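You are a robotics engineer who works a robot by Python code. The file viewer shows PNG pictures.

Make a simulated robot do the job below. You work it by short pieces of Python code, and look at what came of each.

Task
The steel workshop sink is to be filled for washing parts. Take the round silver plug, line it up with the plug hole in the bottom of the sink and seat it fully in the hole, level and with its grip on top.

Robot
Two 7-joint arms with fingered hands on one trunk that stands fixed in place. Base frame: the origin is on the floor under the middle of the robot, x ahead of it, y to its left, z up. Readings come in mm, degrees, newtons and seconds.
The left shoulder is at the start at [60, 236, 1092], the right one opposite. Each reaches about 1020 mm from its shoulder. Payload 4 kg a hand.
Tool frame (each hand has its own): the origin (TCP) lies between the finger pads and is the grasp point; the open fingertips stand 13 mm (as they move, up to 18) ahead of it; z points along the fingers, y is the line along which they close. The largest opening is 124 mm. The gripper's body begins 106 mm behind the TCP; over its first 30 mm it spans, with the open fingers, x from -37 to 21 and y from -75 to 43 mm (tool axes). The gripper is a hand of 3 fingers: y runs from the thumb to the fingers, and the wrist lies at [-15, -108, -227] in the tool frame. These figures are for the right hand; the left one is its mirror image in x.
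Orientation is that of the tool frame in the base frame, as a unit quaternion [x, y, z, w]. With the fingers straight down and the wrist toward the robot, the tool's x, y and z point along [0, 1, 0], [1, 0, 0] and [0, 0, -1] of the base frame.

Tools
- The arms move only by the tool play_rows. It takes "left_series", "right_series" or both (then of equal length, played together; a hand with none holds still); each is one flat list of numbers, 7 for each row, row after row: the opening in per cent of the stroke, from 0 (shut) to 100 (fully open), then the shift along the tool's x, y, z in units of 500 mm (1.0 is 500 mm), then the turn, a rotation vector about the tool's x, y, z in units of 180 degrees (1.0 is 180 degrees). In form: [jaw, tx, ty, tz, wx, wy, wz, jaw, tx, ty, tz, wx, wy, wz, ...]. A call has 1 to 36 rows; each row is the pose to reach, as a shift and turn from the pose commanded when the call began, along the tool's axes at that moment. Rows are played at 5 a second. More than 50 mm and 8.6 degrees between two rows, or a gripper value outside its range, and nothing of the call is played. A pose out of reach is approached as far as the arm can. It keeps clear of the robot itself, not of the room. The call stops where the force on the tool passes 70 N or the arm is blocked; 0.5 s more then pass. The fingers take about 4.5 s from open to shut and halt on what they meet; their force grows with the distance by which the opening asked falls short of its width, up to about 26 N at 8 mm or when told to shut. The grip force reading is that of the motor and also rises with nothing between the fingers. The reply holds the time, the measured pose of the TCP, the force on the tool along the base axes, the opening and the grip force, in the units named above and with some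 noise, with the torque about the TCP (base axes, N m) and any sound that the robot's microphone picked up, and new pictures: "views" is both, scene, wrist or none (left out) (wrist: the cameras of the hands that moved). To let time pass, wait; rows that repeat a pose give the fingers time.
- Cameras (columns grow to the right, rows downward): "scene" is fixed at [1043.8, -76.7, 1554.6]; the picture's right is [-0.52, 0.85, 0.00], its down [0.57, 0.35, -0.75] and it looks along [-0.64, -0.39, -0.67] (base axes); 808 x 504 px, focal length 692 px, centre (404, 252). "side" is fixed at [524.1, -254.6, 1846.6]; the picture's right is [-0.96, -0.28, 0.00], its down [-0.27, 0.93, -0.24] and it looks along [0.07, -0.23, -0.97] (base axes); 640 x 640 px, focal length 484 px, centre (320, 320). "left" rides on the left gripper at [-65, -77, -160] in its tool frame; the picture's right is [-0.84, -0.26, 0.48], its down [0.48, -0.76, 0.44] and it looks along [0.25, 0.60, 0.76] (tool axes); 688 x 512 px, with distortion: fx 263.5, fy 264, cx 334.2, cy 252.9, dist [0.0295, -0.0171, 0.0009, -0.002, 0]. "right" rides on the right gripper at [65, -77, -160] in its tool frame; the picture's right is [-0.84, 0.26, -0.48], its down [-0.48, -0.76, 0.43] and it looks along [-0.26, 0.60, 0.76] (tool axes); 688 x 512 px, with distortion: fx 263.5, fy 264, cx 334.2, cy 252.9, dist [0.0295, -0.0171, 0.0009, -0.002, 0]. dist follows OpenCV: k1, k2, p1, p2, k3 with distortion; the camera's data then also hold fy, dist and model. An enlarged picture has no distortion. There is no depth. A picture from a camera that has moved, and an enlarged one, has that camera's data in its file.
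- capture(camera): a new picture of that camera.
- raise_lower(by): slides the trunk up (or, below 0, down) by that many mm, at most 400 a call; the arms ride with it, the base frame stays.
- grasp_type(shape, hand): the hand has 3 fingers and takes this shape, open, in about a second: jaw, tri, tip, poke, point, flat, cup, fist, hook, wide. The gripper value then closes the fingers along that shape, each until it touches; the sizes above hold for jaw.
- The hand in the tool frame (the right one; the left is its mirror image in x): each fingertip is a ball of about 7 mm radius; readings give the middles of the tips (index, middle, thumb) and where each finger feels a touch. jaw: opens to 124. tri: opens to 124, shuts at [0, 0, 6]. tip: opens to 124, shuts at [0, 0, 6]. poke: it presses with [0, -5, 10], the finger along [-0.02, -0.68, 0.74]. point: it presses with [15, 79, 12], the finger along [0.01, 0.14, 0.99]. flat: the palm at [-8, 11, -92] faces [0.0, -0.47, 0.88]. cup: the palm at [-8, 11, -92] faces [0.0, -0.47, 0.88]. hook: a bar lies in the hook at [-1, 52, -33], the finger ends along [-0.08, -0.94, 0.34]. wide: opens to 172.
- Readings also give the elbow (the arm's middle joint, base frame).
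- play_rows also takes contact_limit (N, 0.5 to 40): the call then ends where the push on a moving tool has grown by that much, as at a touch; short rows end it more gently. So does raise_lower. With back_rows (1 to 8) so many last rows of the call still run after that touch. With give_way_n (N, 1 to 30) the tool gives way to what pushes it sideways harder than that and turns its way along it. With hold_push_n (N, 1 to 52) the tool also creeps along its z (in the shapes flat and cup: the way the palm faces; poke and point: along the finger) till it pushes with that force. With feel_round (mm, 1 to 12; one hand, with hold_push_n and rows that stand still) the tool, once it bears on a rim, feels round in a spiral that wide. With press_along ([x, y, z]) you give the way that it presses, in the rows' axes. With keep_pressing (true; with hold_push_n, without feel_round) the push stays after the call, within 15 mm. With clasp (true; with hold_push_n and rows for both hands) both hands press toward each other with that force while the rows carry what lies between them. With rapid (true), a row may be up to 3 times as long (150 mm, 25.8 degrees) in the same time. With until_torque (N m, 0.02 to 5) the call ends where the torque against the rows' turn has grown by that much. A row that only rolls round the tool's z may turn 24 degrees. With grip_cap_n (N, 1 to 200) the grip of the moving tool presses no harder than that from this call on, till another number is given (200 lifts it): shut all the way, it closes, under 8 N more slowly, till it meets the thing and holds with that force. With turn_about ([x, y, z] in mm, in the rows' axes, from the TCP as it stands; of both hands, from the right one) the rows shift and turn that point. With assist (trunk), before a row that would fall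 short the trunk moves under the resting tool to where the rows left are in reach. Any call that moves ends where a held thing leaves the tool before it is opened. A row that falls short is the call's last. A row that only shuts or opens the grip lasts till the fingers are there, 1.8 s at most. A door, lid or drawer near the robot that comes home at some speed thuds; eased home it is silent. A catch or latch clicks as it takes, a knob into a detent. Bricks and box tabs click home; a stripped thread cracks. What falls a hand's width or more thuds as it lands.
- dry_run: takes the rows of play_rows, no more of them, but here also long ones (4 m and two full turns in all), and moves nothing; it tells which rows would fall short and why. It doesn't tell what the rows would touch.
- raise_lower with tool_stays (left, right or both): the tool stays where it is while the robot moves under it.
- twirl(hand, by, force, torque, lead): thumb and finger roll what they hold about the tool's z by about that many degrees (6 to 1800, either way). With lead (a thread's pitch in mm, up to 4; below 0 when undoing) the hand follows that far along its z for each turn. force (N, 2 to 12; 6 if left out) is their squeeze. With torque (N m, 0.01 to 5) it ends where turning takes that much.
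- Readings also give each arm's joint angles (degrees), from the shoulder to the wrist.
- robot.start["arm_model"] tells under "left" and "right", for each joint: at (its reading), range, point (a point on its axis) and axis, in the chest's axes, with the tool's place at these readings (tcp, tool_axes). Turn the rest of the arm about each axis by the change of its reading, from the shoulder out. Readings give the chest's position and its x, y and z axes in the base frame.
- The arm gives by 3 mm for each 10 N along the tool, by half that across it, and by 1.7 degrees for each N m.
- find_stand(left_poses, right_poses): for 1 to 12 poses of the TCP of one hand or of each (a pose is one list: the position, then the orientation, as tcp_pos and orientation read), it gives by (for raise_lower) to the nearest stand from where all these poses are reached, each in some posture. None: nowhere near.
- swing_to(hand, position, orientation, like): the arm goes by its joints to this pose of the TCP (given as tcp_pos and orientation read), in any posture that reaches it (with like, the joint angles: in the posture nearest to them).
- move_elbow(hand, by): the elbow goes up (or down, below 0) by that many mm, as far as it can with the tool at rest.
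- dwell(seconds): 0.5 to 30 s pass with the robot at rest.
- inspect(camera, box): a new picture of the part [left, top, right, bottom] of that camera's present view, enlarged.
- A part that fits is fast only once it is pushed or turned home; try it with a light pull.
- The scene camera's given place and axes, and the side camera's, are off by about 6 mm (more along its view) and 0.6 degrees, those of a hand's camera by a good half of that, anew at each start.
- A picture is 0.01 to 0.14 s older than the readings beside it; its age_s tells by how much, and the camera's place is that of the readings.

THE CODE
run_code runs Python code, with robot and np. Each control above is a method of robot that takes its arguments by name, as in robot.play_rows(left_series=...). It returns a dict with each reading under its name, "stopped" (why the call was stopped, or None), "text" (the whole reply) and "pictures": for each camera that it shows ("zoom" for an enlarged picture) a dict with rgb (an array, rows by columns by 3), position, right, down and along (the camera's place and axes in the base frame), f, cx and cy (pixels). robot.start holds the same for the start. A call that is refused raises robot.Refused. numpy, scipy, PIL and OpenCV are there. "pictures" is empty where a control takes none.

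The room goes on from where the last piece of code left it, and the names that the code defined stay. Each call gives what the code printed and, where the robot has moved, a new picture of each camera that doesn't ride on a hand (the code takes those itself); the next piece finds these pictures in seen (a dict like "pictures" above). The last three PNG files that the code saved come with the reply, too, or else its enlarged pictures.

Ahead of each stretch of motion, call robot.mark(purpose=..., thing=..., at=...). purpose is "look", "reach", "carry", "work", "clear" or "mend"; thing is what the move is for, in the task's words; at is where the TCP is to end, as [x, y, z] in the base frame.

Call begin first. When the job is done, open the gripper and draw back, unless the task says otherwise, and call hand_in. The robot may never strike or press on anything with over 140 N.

Request:
begin()

```text
The code runs in /workdir/runs/start0.
time: 0.0
left_tcp_pos: [555.2, -77.5, 1164.9]
left_orientation: [0.707, 0.708, 0.0, -0.001]
left_wrist_force: [-0.3, 0.2, -0.8]
left_wrist_torque: [-0.02, 0.0, -0.03]
left_opening: 123.7
left_grasp_force: 0.1
left_shape: jaw
left_fingertips: [[-7.5, 68.4, 5.1], [8.9, 69.3, 4.5], [-0.3, -69.7, 2.7]]
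left_joint angles: [-55.6, 26.1, -14.5, 96.4, -43.3, 49.7, 63.0]
left_elbow: [185.8, 195.1, 1471.0]
right_tcp_pos: [387.1, -467.3, 1073.0]
right_orientation: [0.708, 0.706, 0.0, 0.0]
right_wrist_force: [-0.7, 0.6, -0.6]
right_wrist_torque: [-0.05, 0.01, 0.03]
right_opening: 123.7
right_grasp_force: 0.0
right_shape: jaw
right_fingertips: [[8.9, 69.1, 5.3], [-8.0, 69.2, 5.3], [0.3, -68.6, 1.6]]
right_joint angles: [50.0, -18.6, 11.1, 131.3, 26.8, 28.7, -64.2]
right_elbow: [8.1, -297.6, 1480.9]
trunk travel left (down, up): [-455.0, 135.0]
chest position: [1.8, -1.8, 1091.1]
chest axes: [[1.0, 0.0, -0.001], [0.0, 1.0, 0.0009], [0.001, -0.0009, 1.0]]
at 0 s; pictures: scene, side
```

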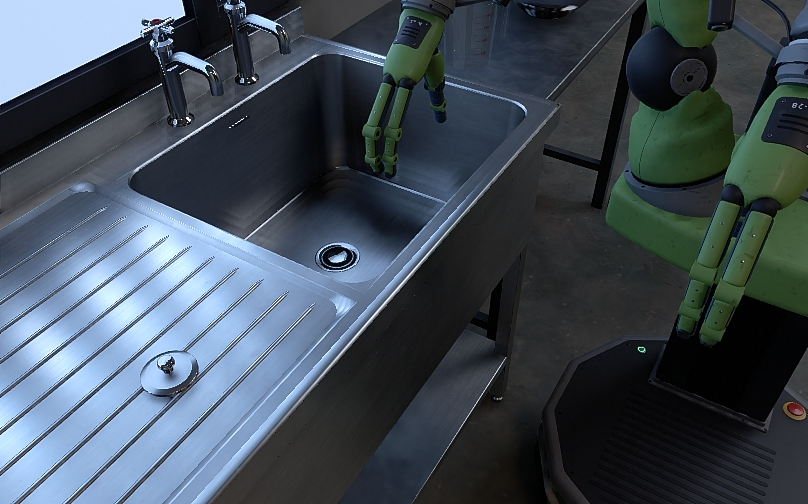

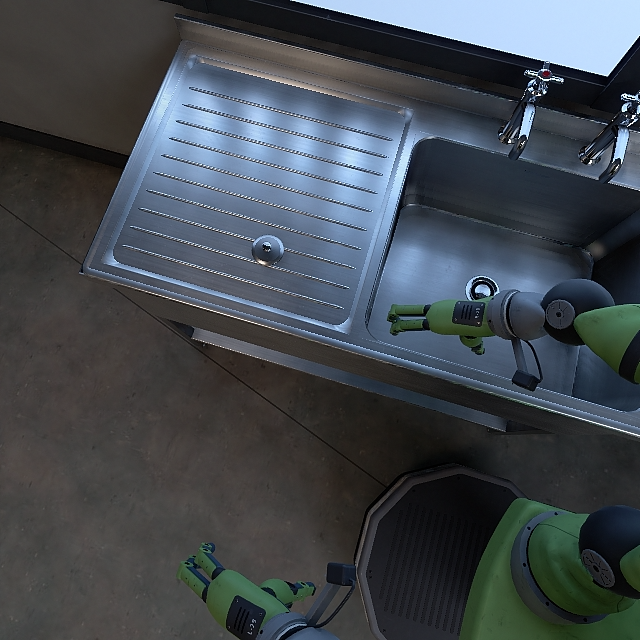

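```python
print(robot.start.keys())
for k,v in robot.start['pictures'].items():
    print(k,{a:b for a,b in v.items() if a!='rgb'})
print(robot.start['arm_model'])
from PIL import Image
Z={}
def zoom(cam,box,name):
    r=robot.inspect(camera=cam,box=box)
    p=r['pictures']['zoom']; Z[name]=p
    Image.fromarray(p['rgb']).save(name+'.png')
    print(name,p['rgb'].shape,{a:b for a,b in p.items() if a!='rgb'})
    return p
zoom('scene',[120,330,220,410],'s_plug')
zoom('side',[230,215,305,290],'d_plug')
zoom('scene',[290,220,390,300],'s_hole')
```

```text
dict_keys(['stopped', 'text', 'time', 'left_tcp_pos', 'left_orientation', 'left_wrist_force', 'left_wrist_torque', 'left_opening', 'left_grasp_force', 'left_shape', 'left_fingertips', 'left_joint angles', 'left_elbow', 'right_tcp_pos', 'right_orientation', 'right_wrist_force', 'right_wrist_torque', 'right_opening', 'right_grasp_force', 'right_shape', 'right_fingertips', 'right_joint angles', 'right_elbow', 'trunk travel left (down, up)', 'chest position', 'chest axes', 'pictures', 'arm_model'])
scene {'position': array([1043.8,  -76.7, 1554.6]), 'right': array([-0.5233,  0.8522,  0.    ]), 'down': array([ 0.5673,  0.3484, -0.7462]), 'along': array([-0.6359, -0.3905, -0.6657]), 'f': 692.4, 'cx': 404.0, 'cy': 252.0, 'age_s': 0.094}
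right {'position': array([ 310.9, -402.4, 1233.5]), 'right': array([ 0.254 , -0.8375,  0.4837]), 'down': array([-0.7614, -0.4815, -0.434 ]), 'along': array([ 0.5965, -0.258 , -0.76  ]), 'f': 263.5, 'cx': 334.2, 'cy': 252.9, 'fy': 264.0, 'dist': array([ 0.0295, -0.0171,  0.0009, -0.002 ,  0.    ]), 'model': 'radial', 'age_s': 0.099}
left {'position': array([ 477.3, -143.4, 1323. ]), 'right': array([-0.2571, -0.837 , -0.483 ]), 'down': array([-0.7618,  0.4831, -0.4315]), 'along': array([ 0.5946,  0.2571, -0.7618]), 'f': 263.5, 'cx': 334.2, 'cy': 252.9, 'fy': 264.0, 'dist': array([ 0.0295, -0.0171,  0.0009, -0.002 ,  0.    ]), 'model': 'radial', 'age_s': 0.09}
side {'position': array([ 524.1, -254.6, 1846.6]), 'right': array([-0.9598, -0.2806,  0.    ]), 'down': array([-0.2725,  0.9321, -0.2384]), 'along': array([ 0.0669, -0.2288, -0.9712]), 'f': 484.2, 'cx': 320.0, 'cy': 320.0, 'age_s': 0.077}
{'left': {'at': [-55.64, 26.1, -14.47, 96.35, -43.25, 49.72, 63.05], 'range': [[-129.0, 129.0], [-84.0, 118.0], [-147.0, 147.0], [2.0, 147.0], [-164.0, 164.0], [-115.0, 115.0], [-172.0, 172.0]], 'point': [[59.1, 177.5, -161.5], [58.9, 236.6, 0.1], [88.4, 232.8, 115.6], [184.6, 196.7, 377.2], [276.4, 111.6, 377.7], [444.5, -60.2, 300.1], [486.7, -60.2, 244.3]], 'axis': [[-0.0009, 0.3438, 0.9391], [0.8257, 0.5299, -0.1932], [-0.2473, 0.0323, -0.9684], [0.6729, 0.7249, -0.1476], [-0.6656, 0.6803, 0.307], [0.7114, 0.4538, 0.5367], [-0.6026, 0.0007, 0.798]], 'slides': [False, False, False, False, False, False, False], 'tcp': [552.3, -75.5, 73.5], 'tool_axes': [[0.0, 1.0, -0.0009], [1.0, 0.0, 0.001], [0.001, -0.0009, -1.0]]}, 'right': {'at': [50.04, -18.63, 11.07, 131.3, 26.8, 28.71, -64.19], 'range': [[-129.0, 129.0], [-84.0, 118.0], [-147.0, 147.0], [2.0, 147.0], [-164.0, 164.0], [-115.0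, 115.0], [-172.0, 172.0]], 'point': [[59.1, -175.7, -161.1], [58.9, -234.6, 0.6], [34.3, -245.8, 116.7], [6.2, -297.9, 391.5], [102.0, -369.5, 354.6], [277.6, -479.2, 210.0], [319.9, -479.4, 154.2]], 'axis': [[0.0009, 0.342, -0.9397], [0.7662, 0.6036, 0.2204], [-0.2062, -0.094, 0.974], [0.6351, 0.7444, 0.2063], [0.6953, -0.4346, -0.5724], [0.7186, 0.4358, 0.5419], [0.6032, -0.0027, -0.7976]], 'slides': [False, False, False, False, False, False, False], 'tcp': [385.6, -464.8, -16.5], 'tool_axes': [[0.0012, 1.0, -0.0024], [1.0, -0.0012, 0.0017], [0.0017, -0.0024, -1.0]]}}
s_plug (504, 808, 3) {'position': array([1043.8,  -76.7, 1554.6]), 'right': array([-0.5233,  0.8522,  0.    ]), 'down': array([ 0.5673,  0.3484, -0.7462]), 'along': array([-0.6359, -0.3905, -0.6657]), 'f': 4361.9, 'cx': 1878.2, 'cy': -491.4, 'age_s': 0.094}
d_plug (640, 640, 3) {'position': array([ 524.1, -254.6, 1846.6]), 'right': array([-0.9598, -0.2806,  0.    ]), 'down': array([-0.2725,  0.9321, -0.2384]), 'along': array([ 0.0669, -0.2288, -0.9712]), 'f': 4131.4, 'cx': 768.0, 'cy': 896.0, 'age_s': 0.077}
s_hole (504, 808, 3) {'position': array([1043.8,  -76.7, 1554.6]), 'right': array([-0.5233,  0.8522,  0.    ]), 'down': array([ 0.5673,  0.3484, -0.7462]), 'along': array([-0.6359, -0.3905, -0.6657]), 'f': 4361.9, 'cx': 807.2, 'cy': 201.6, 'age_s': 0.094}
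at 0 s; pictures: s_plug.png, d_plug.png, s_hole.png
```

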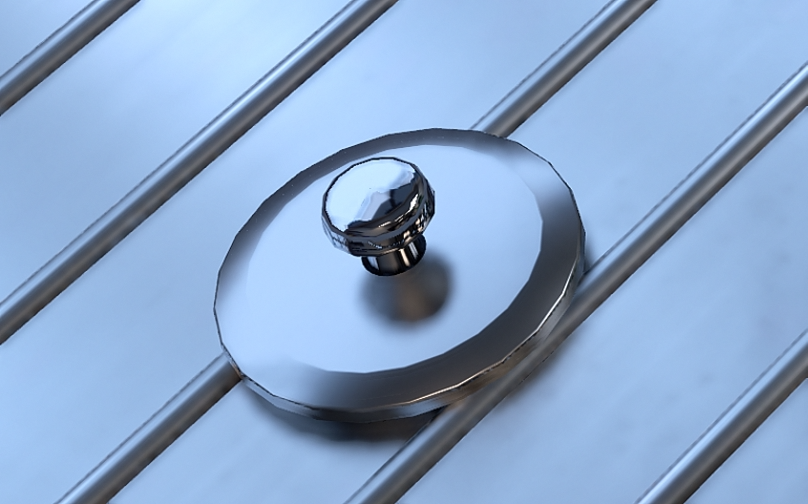

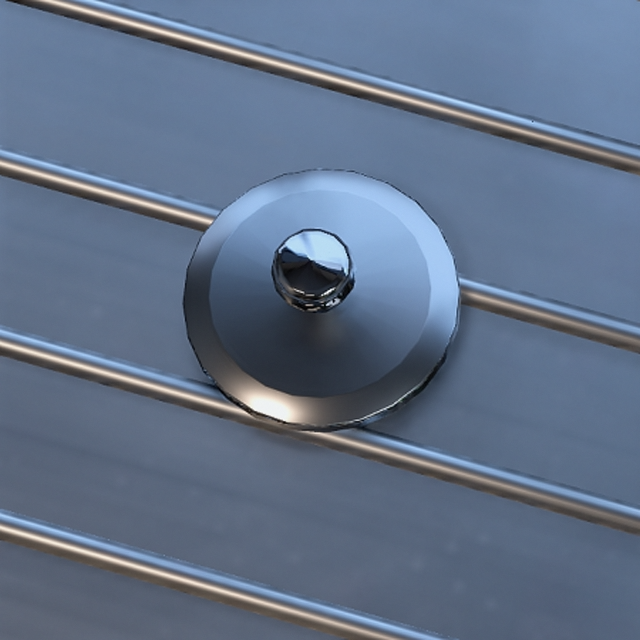

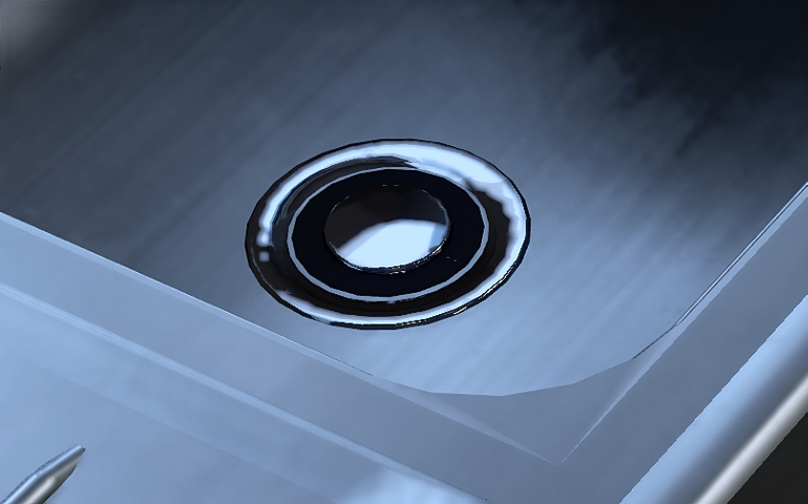

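```python
zoom('side',[450,258,514,322],'d_hole')
for c in ['left','right']:
    p=robot.capture(camera=c)['pictures'][c]; Z[c+'0']=p
    Image.fromarray(p['rgb']).save(c+'0.png')
```

```text
d_hole (640, 640, 3) {'position': array([ 524.1, -254.6, 1846.6]), 'right': array([-0.9598, -0.2806,  0.    ]), 'down': array([-0.2725,  0.9321, -0.2384]), 'along': array([ 0.0669, -0.2288, -0.9712]), 'f': 4841.5, 'cx': -1300.0, 'cy': 620.0, 'age_s': 0.077}
at 0 s; pictures: d_hole.png, left0.png, right0.png
```

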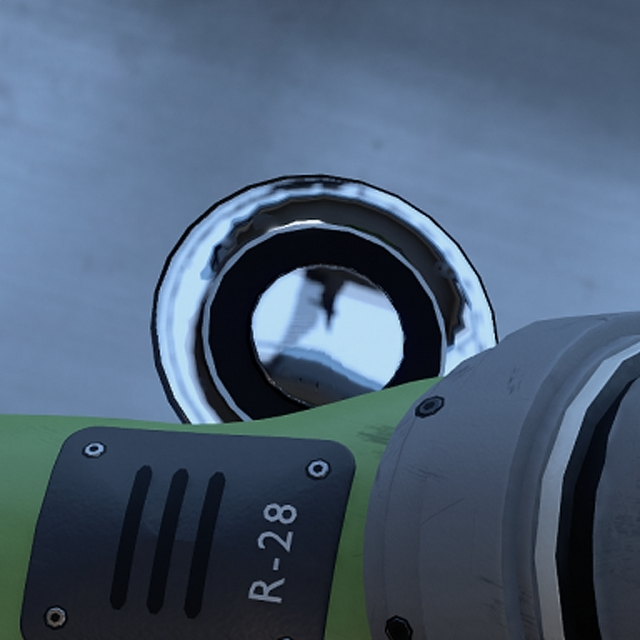

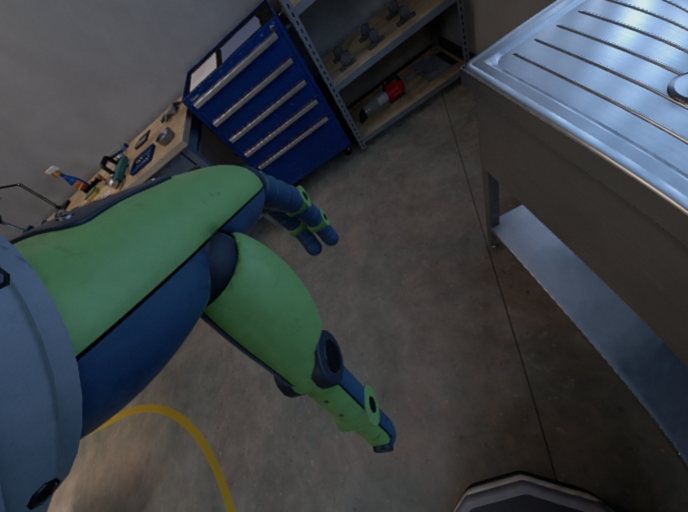

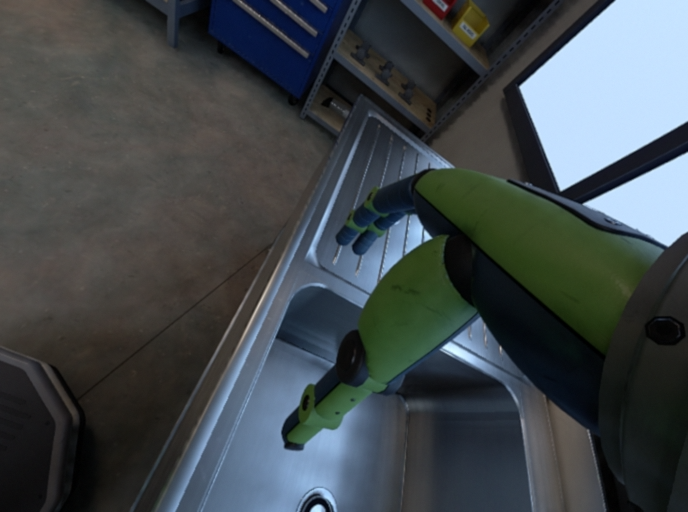

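```python
import cv2
from scipy.spatial.transform import Rotation as R
np.set_printoptions(precision=2,suppress=True,linewidth=160)
def ray(p,u,v):
    if 'dist' in p and p['dist'] is not None:
        K=np.array([[p['f'],0,p['cx']],[0,p.get('fy',p['f']),p['cy']],[0,0,1.]])
        x,y=cv2.undistortPoints(np.array([[[u,v]]],float),K,np.array(p['dist']))[0,0]
    else:
        x=(u-p['cx'])/p['f']; y=(v-p['cy'])/p['f']
    d=p['along']+x*p['right']+y*p['down']
    return np.array(p['position'],float),d/np.linalg.norm(d)
def proj(p,X):
    X=np.atleast_2d(np.array(X,float))-p['position']
    c=np.stack([X@p['right'],X@p['down'],X@p['along']],1)
    if 'dist' in p and p['dist'] is not None:
        K=np.array([[p['f'],0,p['cx']],[0,p.get('fy',p['f']),p['cy']],[0,0,1.]])
        return cv2.projectPoints(c,np.zeros(3),np.zeros(3),K,np.array(p['dist']))[0][:,0]
    return np.stack([p['cx']+p['f']*c[:,0]/c[:,2],p['cy']+p['f']*c[:,1]/c[:,2]],1)
def tri(*rays):
    A=np.zeros((3,3));b=np.zeros(3)
    for o,d in rays:
        M=np.eye(3)-np.outer(d,d);A+=M;b+=M@o
    X=np.linalg.solve(A,b)
    return X,[float(np.linalg.norm(np.cross(X-o,d))) for o,d in rays]
def onz(r,z):
    o,d=r; return o+d*(z-o[2])/d[2]
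S=robot.start['pictures']['scene'];D=robot.start['pictures']['side']
print('knob top',tri(ray(Z['s_plug'],371,192),ray(Z['d_plug'],311,261)))
print('disc',tri(ray(Z['s_plug'],399,269),ray(Z['d_plug'],321,296)))
print('hole',tri(ray(Z['s_hole'],388,233),ray(Z['d_hole'],325,333)))
print('hole centre',tri(ray(Z['s_hole'],386,227),ray(Z['d_hole'],327,335)))
for n,(a,b) in {'rib end 1':((313,305),(342,308)),'rib2':((287,292),(349,287)),'rib last':((105,208),(392,140)),'tap':((157,24),(544,74))}.items():
    print(n,tri(ray(S,*a),ray(D,*b)))
```

```text
knob top (array([ 740.54, -597.98,  906.8 ]), [0.474389362569138, 0.47438936256922754])
disc (array([ 740.53, -598.11,  883.59]), [0.30680370403930385, 0.30680370403955953])
hole (array([ 211.04, -749.71,  593.58]), [0.08898488421429618, 0.08898488421464794])
hole centre (array([ 211.51, -748.9 ,  596.71]), [0.7711676057366299, 0.7711676057365553])
rib end 1 (array([ 554.51, -520.39,  879.52]), [0.6970747373997431, 0.6970747374000474])
rib2 (array([ 552.41, -568.03,  877.82]), [0.1892440926904526, 0.18924409269065093])
rib last (array([ 552.56, -935.49,  873.71]), [0.6876381660765059, 0.6876381660766059])
tap (array([  304.98, -1017.37,  1066.82]), [0.4875343155479782, 0.4875343155481754])
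at 0 s; pictures: none, as the robot has not moved
```

```python
for n,uv in {'bl':(128,180),'back right':(325,53),'fr':(526,108),'fl':(365,283),'front mid':(450,200),'back mid':(225,115),'left mid':(240,238),'right mid':(480,92),'front edge':(400,280),'front edge2':(560,105)}.items():
    print(n,onz(ray(S,*uv),882))
for n,uv in {'bl':(420,139),'fl':(368,330),'left mid':(392,240),'back':(560,167),'front':(540,389),'front edge':(400,370),'drainer corner':(82,273)}.items():
    print('side',n,onz(ray(D,*uv),882))
print('spout1',tri(ray(S,217,93),ray(D,513,157)))
print('spout2',tri(ray(S,286,51),ray(D,603,180)))
zoom('scene',[135,345,205,401],'s_plug2')
zoom('left',[640,60,688,115],'l_plug')
zoom('right',[285,470,350,512],'r_hole')
```

```text
bl [ 487.64 -953.24  882.  ]
back right [ -58.09 -952.95  882.  ]
fr [ -70.92 -488.82  882.  ]
fl [ 484.81 -483.57  882.  ]
front mid [ 256.89 -473.92  882.  ]
back mid [ 248.11 -959.23  882.  ]
left mid [ 502.69 -696.35  882.  ]
right mid [ -80.36 -591.4   882.  ]
front edge [ 454.27 -445.28  882.  ]
front edge2 [-115.36 -437.96  882.  ]
side bl [ 491.88 -949.2   882.  ]
side fl [ 490.62 -489.16  882.  ]
side left mid [ 492.22 -694.07  882.  ]
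side back [ 176.61 -967.83  882.  ]
side front [ 132.54 -469.05  882.  ]
side front edge [ 408.04 -427.9   882.  ]
side drainer corner [1099.08 -439.12  882.  ]
spout1 (array([ 304.88, -901.54,  969.94]), [2.832768318060212, 2.83276831806024])
spout2 (array([ 122.8 , -898.31,  973.07]), [2.3586370790173046, 2.3586370790174374])
s_plug2 (504, 808, 3) {'position': array([1043.8,  -76.7, 1554.6]), 'right': array([-0.52,  0.85,  0.  ]), 'down': array([ 0.57,  0.35, -0.75]), 'along': array([-0.64, -0.39, -0.67]), 'f': 6231.3, 'cx': 2510.0, 'cy': -837.0, 'age_s': 0.094}
l_plug (510, 688, 3) {'position': array([ 477.3, -143.4, 1323. ]), 'right': array([-0.26, -0.84, -0.48]), 'down': array([-0.76,  0.48, -0.43]), 'along': array([ 0.59,  0.26, -0.76]), 'f': 2109.2, 'cx': -2374.9, 'cy': 1617.8, 'age_s': 0.09}
r_hole (510, 688, 3) {'position': array([ 310.9, -402.4, 1233.5]), 'right': array([ 0.25, -0.84,  0.48]), 'down': array([-0.76, -0.48, -0.43]), 'along': array([ 0.6 , -0.26, -0.76]), 'f': 2822.6, 'cx': 515.7, 'cy': -2252.9, 'age_s': 0.099}
at 0 s; pictures: s_plug2.png, l_plug.png, r_hole.png
```

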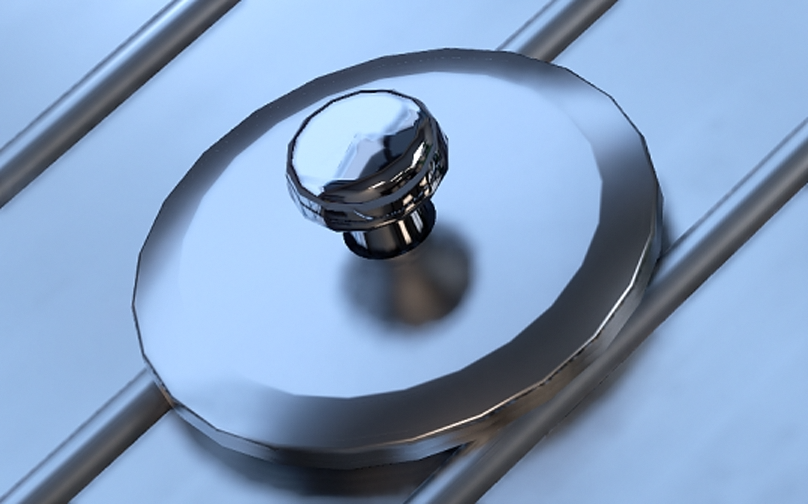

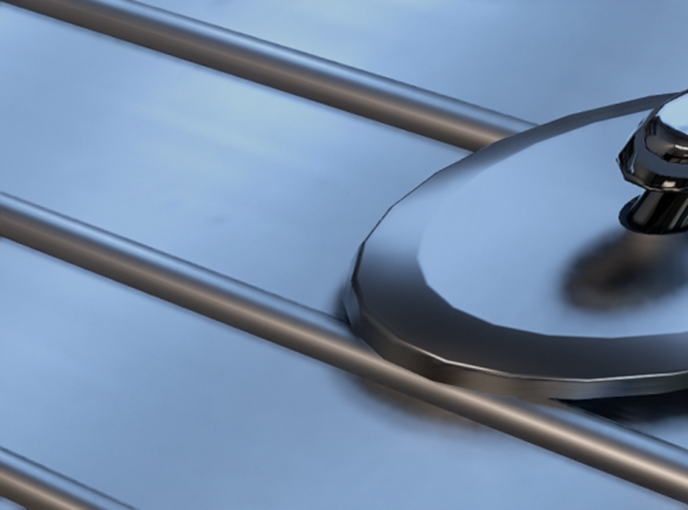

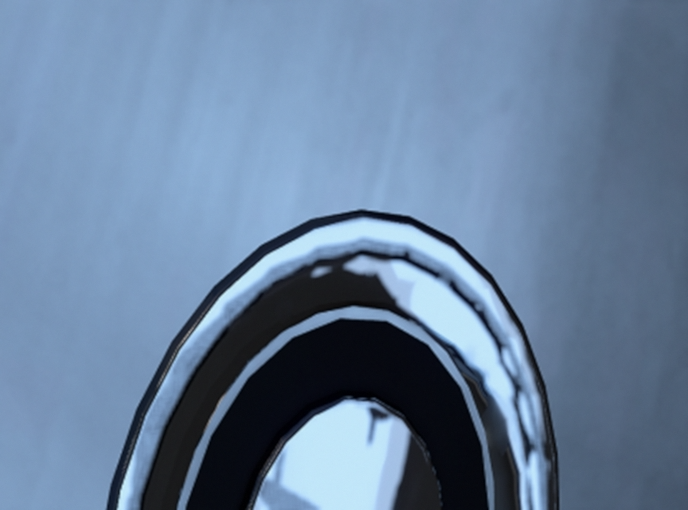

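```python
from scipy.optimize import least_squares
def circ_res(c,n,r,obs):
    out=[]
    for p,pts in obs:
        for u,v in pts:
            o,d=ray(p,u,v); t=((c-o)@n)/(d@n); X=o+t*d
            out.append(np.linalg.norm(X-c)-r)
    return np.array(out)
def nrm(a,b):
    n=np.array([a,b,1.]);return n/np.linalg.norm(n)
def fitc(obs,c0,r0,level=False):
    f=lambda x:circ_res(x[:3],nrm(0,0) if level else nrm(x[4],x[5]),x[3],obs)
    s=least_squares(f,list(c0)+[r0,0,0]);x=s.x
    print('c',x[:3],'r %.2f'%x[3],'tilt',np.degrees(x[4:6]),'rms %.2f'%np.sqrt(np.mean(s.fun**2)))
    return x
so=[(133,305),(143,357),(174,404),(222,436),(283,453),(352,453),(423,441),(491,411),(552,372),(603,322),(646,140),(609,97),(556,65),(446,48),(320,76),(262,107),(205,152),(163,205)]
do=[(184,297),(189,262),(205,226),(232,198),(263,180),(320,168),(370,175),(405,192),(432,218),(452,252),(460,290),(455,325),(441,360),(388,409),(320,426),(283,423),(248,411),(219,387),(196,352)]
xo=fitc([(Z['s_plug2'],so),(Z['d_plug'],do)],(740,-598,883),34)
si=[(602,180),(590,137),(562,103),(520,80),(470,72),(420,73),(588,270),(553,315),(505,352),(447,380),(388,396),(325,398),(181,240),(200,193),(240,148)]
di=[(209,290),(215,255),(235,222),(270,198),(320,190),(370,199),(405,224),(425,258),(431,295),(422,330),(402,360),(375,382),(325,396),(275,390),(240,367),(217,330)]
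xi=fitc([(Z['s_plug2'],si),(Z['d_plug'],di)],(740,-598,886),27)
sh=[(246,246),(255,207),(278,179),(312,156),(355,142),(402,139),(447,145),(487,161),(516,186),(531,220),(523,258),(497,291),(460,313),(415,326),(367,329),(320,322),(281,303),(255,277)]
dh=[(152,325),(159,280),(181,240),(214,207),(258,184),(307,175),(358,179),(404,196),(445,226),(477,266),(494,313),(158,375),(176,415)]
xh=fitc([(Z['s_hole'],sh),(Z['d_hole'],dh)],(211,-750,594),45)
xh=fitc([(Z['s_hole'],sh),(Z['d_hole'],dh)],(211,-750,594),45,True)
sh2=[(287,243),(296,210),(322,186),(358,171),(398,167),(440,174),(472,192),(489,225),(480,259),(452,285),(412,299),(372,302),(330,293),(299,271)]
dh2=[(202,335),(210,292),(232,260),(270,233),(315,222),(360,229),(400,251),(430,287),(446,335),(207,378),(226,415)]
fitc([(Z['s_hole'],sh2),(Z['d_hole'],dh2)],(211,-750,594),32,True)
sh3=[(324,232),(332,209),(355,192),(392,185),(425,192),(445,208),(449,226),(440,248),(415,264),(380,269),(347,262),(330,248)]
dh3=[(251,330),(259,297),(285,272),(322,264),(360,273),(390,298),(404,335),(396,372),(260,367),(280,392)]
fitc([(Z['s_hole'],sh3),(Z['d_hole'],dh3)],(211,-750,594),20,True)
rh=[(107,505),(118,470),(137,409),(170,347),(212,291),(262,245),(315,218),(364,209),(410,216),(455,240),(493,276),(522,325),(545,390),(558,460)]
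print(circ_res(xh[:3],nrm(0,0),xh[3],[(Z['r_hole'],rh)]))
fitc([(Z['s_hole'],sh),(Z['d_hole'],dh),(Z['r_hole'],rh)],(211,-750,594),45,True)
lo=[(351,283),(361,243),(393,205),(437,171),(497,141),(565,115),(640,97),(359,315),(390,342),(445,362),(515,375),(600,380),(680,373)]
print(circ_res(xo[:3],nrm(*xo[4:]),xo[3],[(Z['l_plug'],lo)]))
fitc([(Z['s_plug2'],so),(Z['d_plug'],do),(Z['l_plug'],lo)],(740,-598,883),34)
```

```text
c [ 740.41 -597.87  884.8 ] r 34.54 tilt [ 0.47 -0.89] rms 0.46
c [ 740.25 -597.4   888.1 ] r 27.53 tilt [-0.53  2.31] rms 0.39
c [ 211.3  -748.83  594.64] r 46.32 tilt [0.69 0.36] rms 0.51
c [ 211.18 -748.8   594.59] r 46.61 tilt [0. 0.] rms 0.55
c [ 211.66 -748.13  594.58] r 33.15 tilt [0. 0.] rms 0.79
c [ 211.77 -748.47  597.38] r 20.54 tilt [0. 0.] rms 0.58
[-9.1  -8.45 -5.89 -3.42 -0.46  2.95  5.98  8.54 10.6  12.28 13.67 14.2  14.35 14.26]
c [ 217.47 -748.41  601.58] r 46.20 tilt [0. 0.] rms 4.16
[ -3.06   2.48   7.22  11.49  14.84  17.96  19.87  -7.5  -12.22 -16.9  -19.29 -17.85 -14.79]
c [ 742.34 -594.82  895.34] r 32.83 tilt [1.31 2.5 ] rms 4.49
at 0 s; pictures: none, as the robot has not moved
```

```python
st=robot.start
def tips(r,h):
    Rm=R.from_quat(r[h+'_orientation']).as_matrix()
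    return np.array(r[h+'_tcp_pos'])+np.array(r[h+'_fingertips'])@Rm.T
def draw(p,X,name,rad=7,extra=None):
    im=p['rgb'].copy()
    im=(255*(im/255.)**0.6).astype(np.uint8)
    for x in np.atleast_2d(X):
        uv=proj(p,x)[0]; d=(x-p['position'])@p['along']
        cv2.circle(im,(int(round(uv[0])),int(round(uv[1]))),max(1,int(rad*p['f']/d)),(255,0,0),1)
        print(name,uv,rad*p['f']/d)
    Image.fromarray(im).save(name+'.png')
def zoomat(cam,P,X,half,name):
    uv=proj(P,X).mean(0)
    h,w=P['rgb'].shape[:2]
    hw=half*w/h
    box=[max(0,uv[0]-hw),max(0,uv[1]-half),min(w,uv[0]+hw),min(h,uv[1]+half)]
    r=robot.inspect(camera=cam,box=[int(b) for b in box]);p=r['pictures']['zoom'];Z[name]=p
    return p
TR=tips(st,'right');TL=tips(st,'left')
draw(zoomat('scene',S,TR,55,'s_tr'),TR,'s_tr')
draw(zoomat('side',D,TR,65,'d_tr'),TR,'d_tr')
draw(zoomat('side',D,TL,95,'d_tl'),TL,'d_tl')
```

```text
s_tr [348.32 342.19] 26.123790700688055
s_tr [295.4  323.45] 25.92280079420669
s_tr [574.58  95.47] 23.65667550715141
d_tr [183.08 307.71] 20.892159947970363
d_tr [195.25 260.68] 20.79139857134363
d_tr [595.12 396.03] 21.182029625601672
d_tl [215.11 319.32] 17.978659763218793
d_tl [198.52 363.01] 18.101178379749527
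d_tl [549.82 449.84] 18.365415537276327
at 0 s; pictures: s_tr.png, d_tr.png, d_tl.png
```

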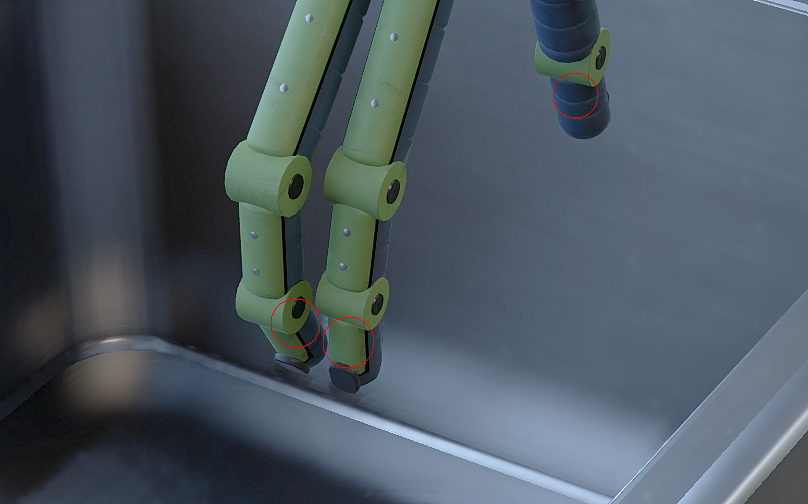

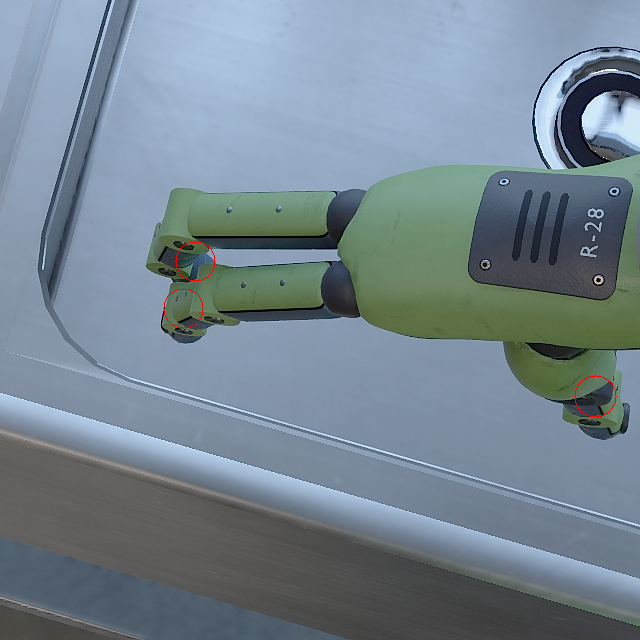

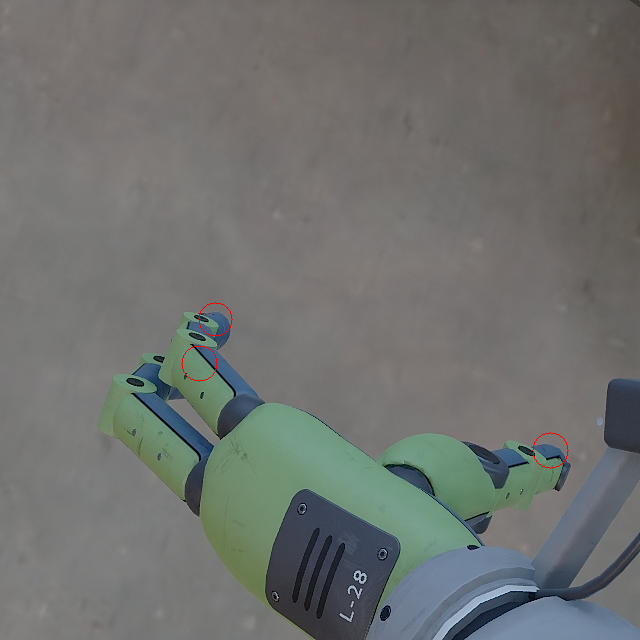

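```python
draw(zoomat('scene',S,TL[:2],45,'s_tl'),TL,'s_tl')
draw(zoomat('right',Z['right0'],TR[:2],40,'r_tf'),TR,'r_tf')
draw(zoomat('right',Z['right0'],TR[2:],40,'r_tt'),TR,'r_tt')
```

```text
s_tl [344.68 231.77] 50.89206075256392
s_tl [466.04 279.6 ] 51.60587050956163
s_tl [ 627.37 -310.25] 44.01286154762299
r_tf [296.52 225.32] 51.72832448410229
r_tf [398.7  285.66] 50.74743194105777
r_tf [   6.47 1422.94] 81.41711318127744
r_tt [ 639.02 -949.08] 52.2705953226991
r_tt [ 742.27 -888.11] 51.279420029784085
r_tt [345.92 261.09] 82.27061320628815
at 0 s; pictures: s_tl.png, r_tf.png, r_tt.png
```

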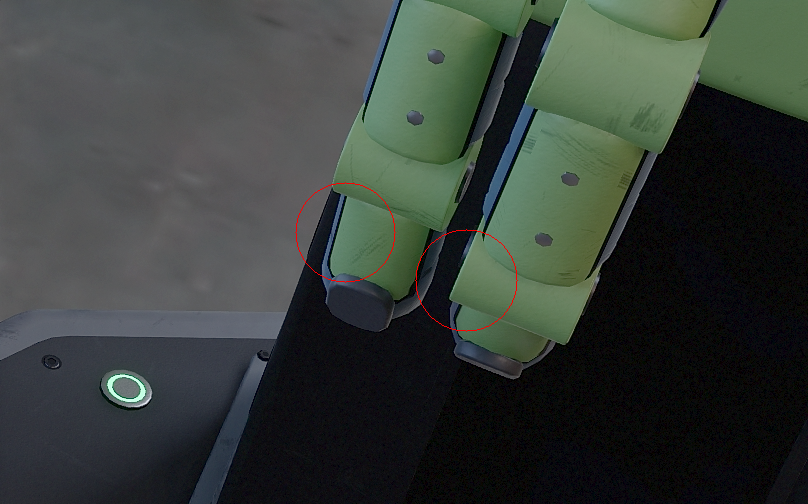

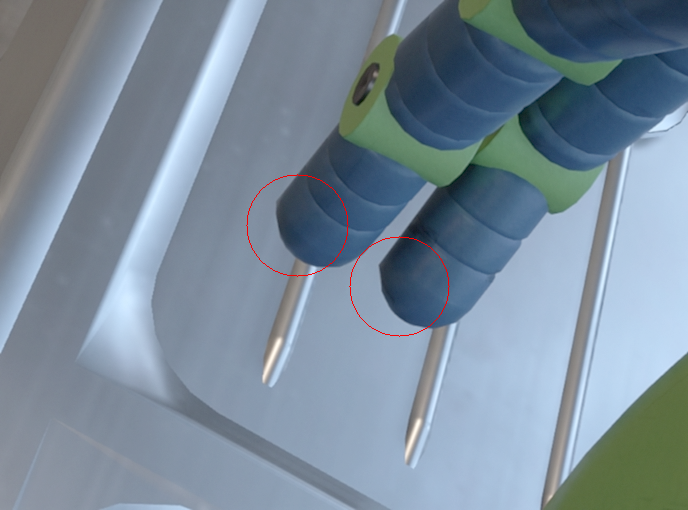

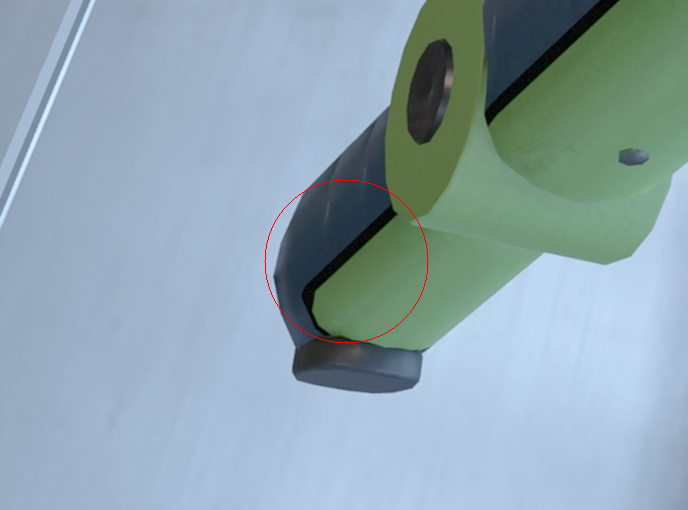

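```python
zoom('scene',[215,235,345,316],'s_rib')
zoom('side',[310,215,410,315],'d_rib')
zoom('side',[100,165,200,265],'d_rib2')
```

```text
s_rib (504, 808, 3) {'position': array([1043.8,  -76.7, 1554.6]), 'right': array([-0.52,  0.85,  0.  ]), 'down': array([ 0.57,  0.35, -0.75]), 'along': array([-0.64, -0.39, -0.67]), 'f': 4303.3, 'cx': 1174.7, 'cy': 105.9, 'age_s': 0.094}
d_rib (640, 640, 3) {'position': array([ 524.1, -254.6, 1846.6]), 'right': array([-0.96, -0.28,  0.  ]), 'down': array([-0.27,  0.93, -0.24]), 'along': array([ 0.07, -0.23, -0.97]), 'f': 3098.6, 'cx': 64.0, 'cy': 672.0, 'age_s': 0.077}
d_rib2 (640, 640, 3) {'position': array([ 524.1, -254.6, 1846.6]), 'right': array([-0.96, -0.28,  0.  ]), 'down': array([-0.27,  0.93, -0.24]), 'along': array([ 0.07, -0.23, -0.97]), 'f': 3098.6, 'cx': 1408.0, 'cy': 992.0, 'age_s': 0.077}
at 0 s; pictures: s_rib.png, d_rib.png, d_rib2.png
```

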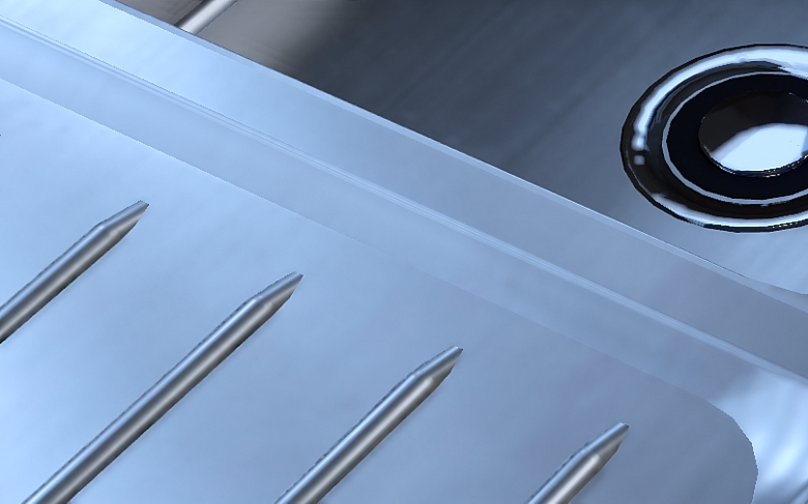

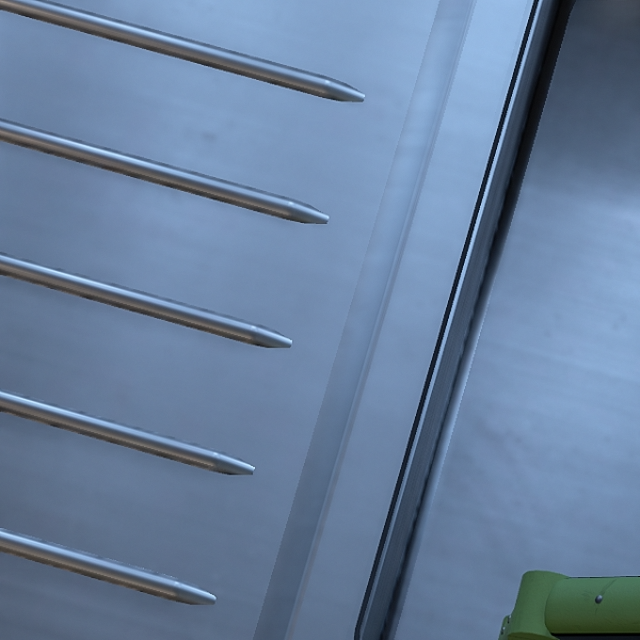

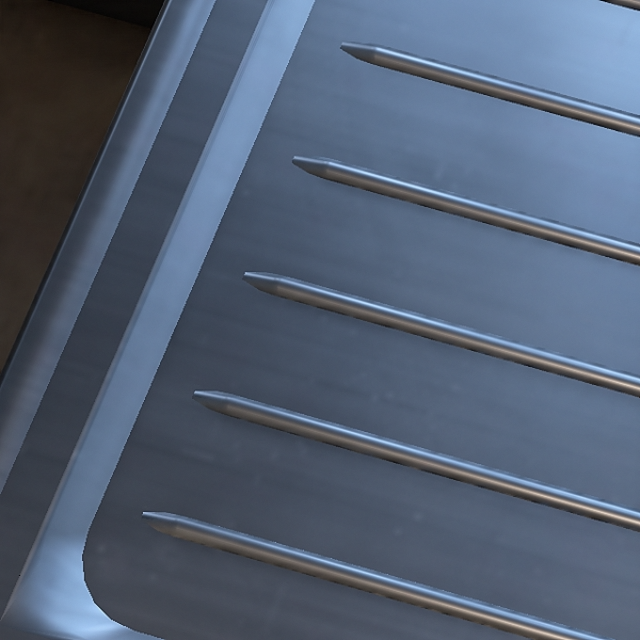

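```python
zoom('left',[490,0,600,82],'l_rib')
zoom('scene',[85,180,215,261],'s_rib3')
zoom('side',[335,125,435,225],'d_rib3')
```

```text
l_rib (510, 688, 3) {'position': array([ 477.3, -143.4, 1323. ]), 'right': array([-0.26, -0.84, -0.48]), 'down': array([-0.76,  0.48, -0.43]), 'along': array([ 0.59,  0.26, -0.76]), 'f': 1531.3, 'cx': -893.5, 'cy': 1493.0, 'age_s': 0.09}
s_rib3 (504, 808, 3) {'position': array([1043.8,  -76.7, 1554.6]), 'right': array([-0.52,  0.85,  0.  ]), 'down': array([ 0.57,  0.35, -0.75]), 'along': array([-0.64, -0.39, -0.67]), 'f': 4303.3, 'cx': 1982.7, 'cy': 447.8, 'age_s': 0.094}
d_rib3 (640, 640, 3) {'position': array([ 524.1, -254.6, 1846.6]), 'right': array([-0.96, -0.28,  0.  ]), 'down': array([-0.27,  0.93, -0.24]), 'along': array([ 0.07, -0.23, -0.97]), 'f': 3098.6, 'cx': -96.0, 'cy': 1248.0, 'age_s': 0.077}
at 0 s; pictures: l_rib.png, s_rib3.png, d_rib3.png
```

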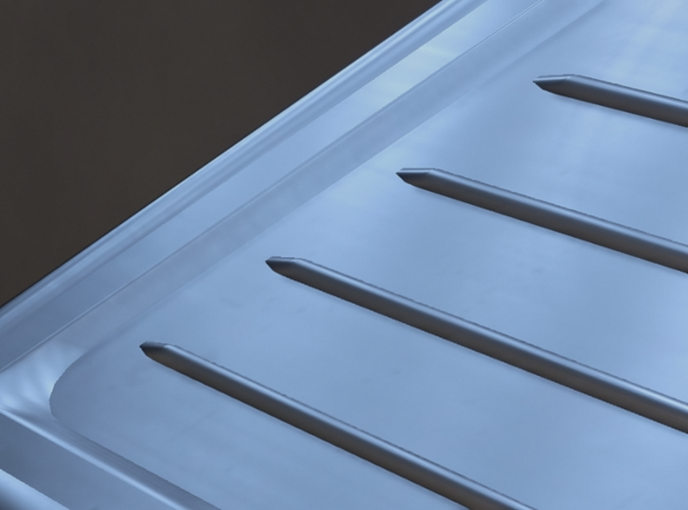

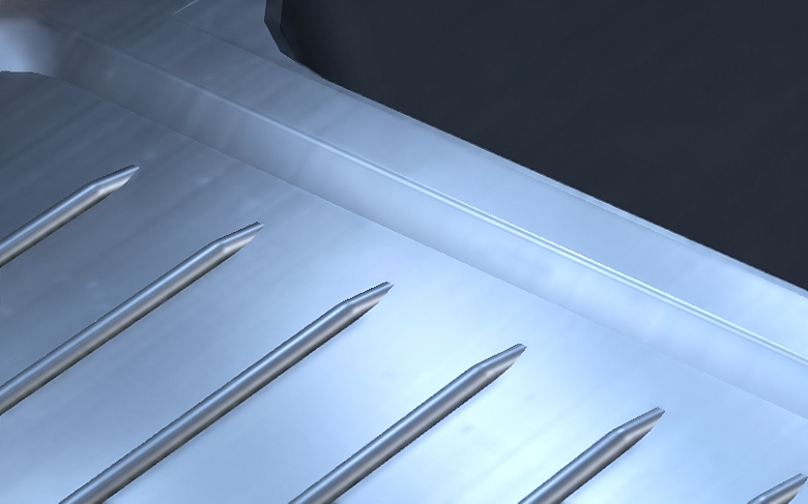

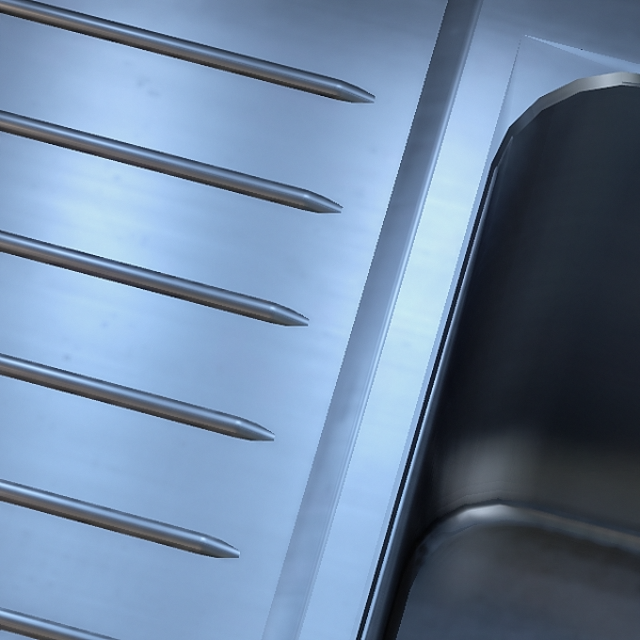

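```python
CAM={'s':0,'d':1,'r':2,'l':3}
def corr(p,q):
    A=np.stack([p['right'],p['down'],p['along']],1)
    u,_,vt=np.linalg.svd(A);A=u@vt
    B=A@R.from_rotvec(np.radians(q[3:6])).as_matrix()
    o=dict(p);o['position']=p['position']+A@q[:3];o['right'],o['down'],o['along']=B.T
    return o
known=[('s_tr',TR[0],(356,363),1.2),('s_tr',TR[1],(301,345),1.2),('s_tr',TR[2],(584,114),1),
('d_tr',TR[0],(187,323),1.2),('d_tr',TR[2],(604,418),1.2),('d_tl',TL[0],(215,332),1.2),('d_tl',TL[2],(551,463),1.2),
('s_tl',TL[0],(380,270),1.2),('s_tl',TL[1],(502,318),1.2),('r_tf',TR[0],(327,216),.7),('r_tf',TR[1],(430,277),.7),('r_tt',TR[2],(360,278),1.2)]
pts={'a1':[('s_rib',626,426),('d_rib',215,599),('r_tf',268,384)],'a2':[('s_rib',460,349),('d_rib',255,470),('r_tf',411,465)],
'a3':[('s_rib',300,275),('d_rib',292,343)],'a4':[('s_rib',146,203),('d_rib',329,219)],
'a10':[('s_rib3',137,167),('d_rib3',375,99)],'a9':[('s_rib3',261,224),('d_rib3',342,209)],'a8':[('s_rib3',391,284),('d_rib3',309,322)],'a7':[('s_rib3',524,346),('d_rib3',274,437)],'a6':[('s_rib3',662,410),('d_rib3',240,554)],
'b1':[('d_rib2',142,516),('l_rib',141,346)],'b2':[('d_rib2',193,395),('l_rib',267,261)],'b3':[('d_rib2',244,276),('l_rib',398,173)],'b4':[('d_rib2',293,160),('l_rib',534,81)]}
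circs={'plug':dict(x=[740,-598,885,34.5,0,0],obs=[('s_plug2',so),('d_plug',do),('l_plug',lo)],tilt=5),
'hole':dict(x=[211,-749,595,46.5,0,0],obs=[('s_hole',sh),('d_hole',dh),('r_hole',rh)],tilt=0.05)}
POSE={}  # picture -> pose group (for reading noise)
def bundle(verbose=True):
    pn=list(pts);cn=list(circs)
    names=set([k[0] for k in known]+[o[0] for v in pts.values() for o in v]+[o[0] for v in circs.values() for o in v['obs']])
    grp=sorted(set(POSE.get(n,n[0]+'0') for n in names if n[0] in 'rl'))
    x0=[0.]*24+[0.]*6*len(grp)
    n0=len(x0)
    for k in pn: x0+=list(tri(*[ray(Z[n],u,v) for n,u,v in pts[k]])[0])
    n1=len(x0)
    for k in cn: x0+=list(circs[k]['x'])
    def cams(x):
        C={}
        for n in names:
            q=x[6*CAM[n[0]]:6*CAM[n[0]]+6].copy()
            if n[0] in 'rl':
                g=grp.index(POSE.get(n,n[0]+'0'));q=q+x[24+6*g:30+6*g]
            C[n]=corr(Z[n],q)
        return C
    def perp(p,uv,X):
        o,d=ray(p,*uv);e=(X-o)-d*((X-o)@d)
        a=np.cross(d,p['down']);a/=np.linalg.norm(a);b=np.cross(d,a)
        return [e@a,e@b]
    def f(x,rep=False):
        C=cams(x);r=[]
        for i in range(4):
            s=np.array([3.5,3.5,6,.35,.35,.35])*(1 if i<2 else .6)
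            r+=list(x[6*i:6*i+6]/s)
        for g in range(len(grp)): r+=list(x[24+6*g:30+6*g]/np.array([.4,.4,.4,.08,.08,.08]))
        for n,X,uv,s in known:
            e=np.array(perp(C[n],uv,X));r+=list(e/s)
            if rep: print(n,e)
        P={k:x[n0+3*i:n0+3*i+3] for i,k in enumerate(pn)}
        for k in pn:
            es=[perp(C[n],(u,v),P[k]) for n,u,v in pts[k]]
            r+=list(np.ravel(es)/.5)
            if rep: print(k,P[k],np.ravel(es))
        za=[P[k][2] for k in pn if k[0]=='a'];r+=list((np.array(za)-np.mean(za))/.5)
        for i,k in enumerate(cn):
            c=x[n1+6*i:n1+6*i+6]
            for n,o in circs[k]['obs']:
                e=circ_res(c[:3],nrm(c[4],c[5]),c[3],[(C[n],o)]);r+=list(e/.7)
                if rep: print(k,n,'rms %.2f mean %.2f'%(np.sqrt(np.mean(e**2)),e.mean()))
            r+=list(np.degrees(c[4:])/circs[k]['tilt'])
            if rep: print(k,c[:4],np.degrees(c[4:]),'sd',sd[n1+6*i:n1+6*i+3]);circs[k]['x']=list(c)
        return np.array(r)
    s=least_squares(f,np.array(x0),x_scale='jac')
    sd=np.sqrt(np.diag(np.linalg.inv(s.jac.T@s.jac)))
    f(s.x,True);print(s.x[:24].reshape(4,6));print('cost',s.cost,len(s.fun))
    return s.x[:24].reshape(4,6)
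Q=bundle()
```

```text
s_tr [-0.59 -0.32]
s_tr [-1.06 -0.15]
s_tr [ 0.01 -0.18]
d_tr [-0.53 -0.06]
d_tr [0.62 1.56]
d_tl [0.27 0.12]
d_tl [ 0.61 -0.55]
s_tl [0.24 0.49]
s_tl [0.09 0.47]
r_tf [ 0.26 -0.13]
r_tf [ 0.3  -0.22]
r_tt [-1.34  0.51]
a1 [ 553.72 -520.29  892.42] [ 0.44 -0.07 -0.34 -0.29  0.08  0.16]
a2 [ 553.48 -565.41  892.43] [ 0.26  0.08 -0.01 -0.14  0.16 -0.04]
a3 [ 553.56 -610.47  892.39] [ 0.2   0.02 -0.06 -0.19]
a4 [ 553.46 -655.59  892.41] [ 0.1  -0.03 -0.06 -0.09]
a10 [ 553.41 -926.31  892.24] [ 0.01  0.22  0.14 -0.05]
a9 [ 553.5  -881.32  892.34] [ 0.01  0.06  0.03 -0.02]
a8 [ 553.39 -836.04  892.33] [ 0.04  0.08  0.03 -0.05]
a7 [ 553.66 -790.76  892.42] [ 0.04 -0.06 -0.06 -0.02]
a6 [ 553.55 -745.77  892.39] [-0.   -0.02 -0.01  0.01]
b1 [1042.23 -521.79  888.11] [-0.1   0.06  0.12  0.02]
b2 [1042.12 -566.91  888.37] [-0.09  0.05  0.1   0.02]
b3 [1042.07 -612.21  888.32] [ 0.11 -0.06 -0.13 -0.03]
b4 [1042.07 -657.15  888.5 ] [ 0.24 -0.12 -0.26 -0.08]
plug s_plug2 rms 0.27 mean -0.05
plug d_plug rms 0.30 mean 0.07
plug l_plug rms 0.26 mean -0.03
plug [ 741.07 -596.51  899.19   33.94] [ 0.48 -0.49] sd [0.83 1.06 1.16]
hole s_hole rms 0.27 mean -0.02
hole d_hole rms 0.33 mean 0.07
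hole r_hole rms 0.19 mean -0.04
hole [ 222.11 -744.89  616.81   45.98] [0. 0.] sd [1.67 2.12 2.86]
[[-1.01 -3.22  4.2   0.21 -0.14  0.25]
 [ 1.39 -3.24  1.63  0.11 -0.21 -0.17]
 [-2.8   0.6   2.68 -0.09 -0.18 -0.26]
 [-0.63 -0.7   3.25  0.07 -0.08  0.05]]
cost 17.762051775984393 224
at 0 s; pictures: none, as the robot has not moved
```

```python
def C(n): return corr(Z[n],Q[CAM[n[0]]])
def rings(n,c,prof,out,ax=None,gam=1):
    p=C(n);im=(255*(p['rgb']/255.)**gam).astype(np.uint8).copy()
    a=np.linspace(0,2*np.pi,73)
    M=np.eye(3) if ax is None else ax
    for i,(r,z) in enumerate(prof):
        X=np.array(c)+np.stack([r*np.cos(a),r*np.sin(a),z+0*a],1)@M.T
        col=[(255,0,0),(0,255,0),(255,255,0),(255,0,255),(0,255,255),(255,128,0)][i%6]
        for uv in proj(p,X): cv2.circle(im,(int(round(uv[0])),int(round(uv[1]))),1,col,-1)
    Image.fromarray(im).save(out)
pc=np.array(circs['plug']['x'][:3])
print('top',tri(ray(C('s_plug2'),359,136),ray(C('d_plug'),311,261)))
fitc([(C('s_plug2'),si),(C('d_plug'),di)],pc,27,True)
for n in ['s_plug2','l_plug','d_plug']:
    rings(n,pc,[(34,0),(33,-5),(6,4),(10,16),(10,19.5),(8,22.5)],n+'_o.png')
```

```text
top (array([ 740.93, -596.2 ,  921.57]), [0.00504472183262092, 0.005044721832500613])
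c [ 741.07 -596.16  902.17] r 27.49 tilt [0. 0.] rms 0.43
at 0 s; pictures: s_plug2_o.png, l_plug_o.png, d_plug_o.png
```

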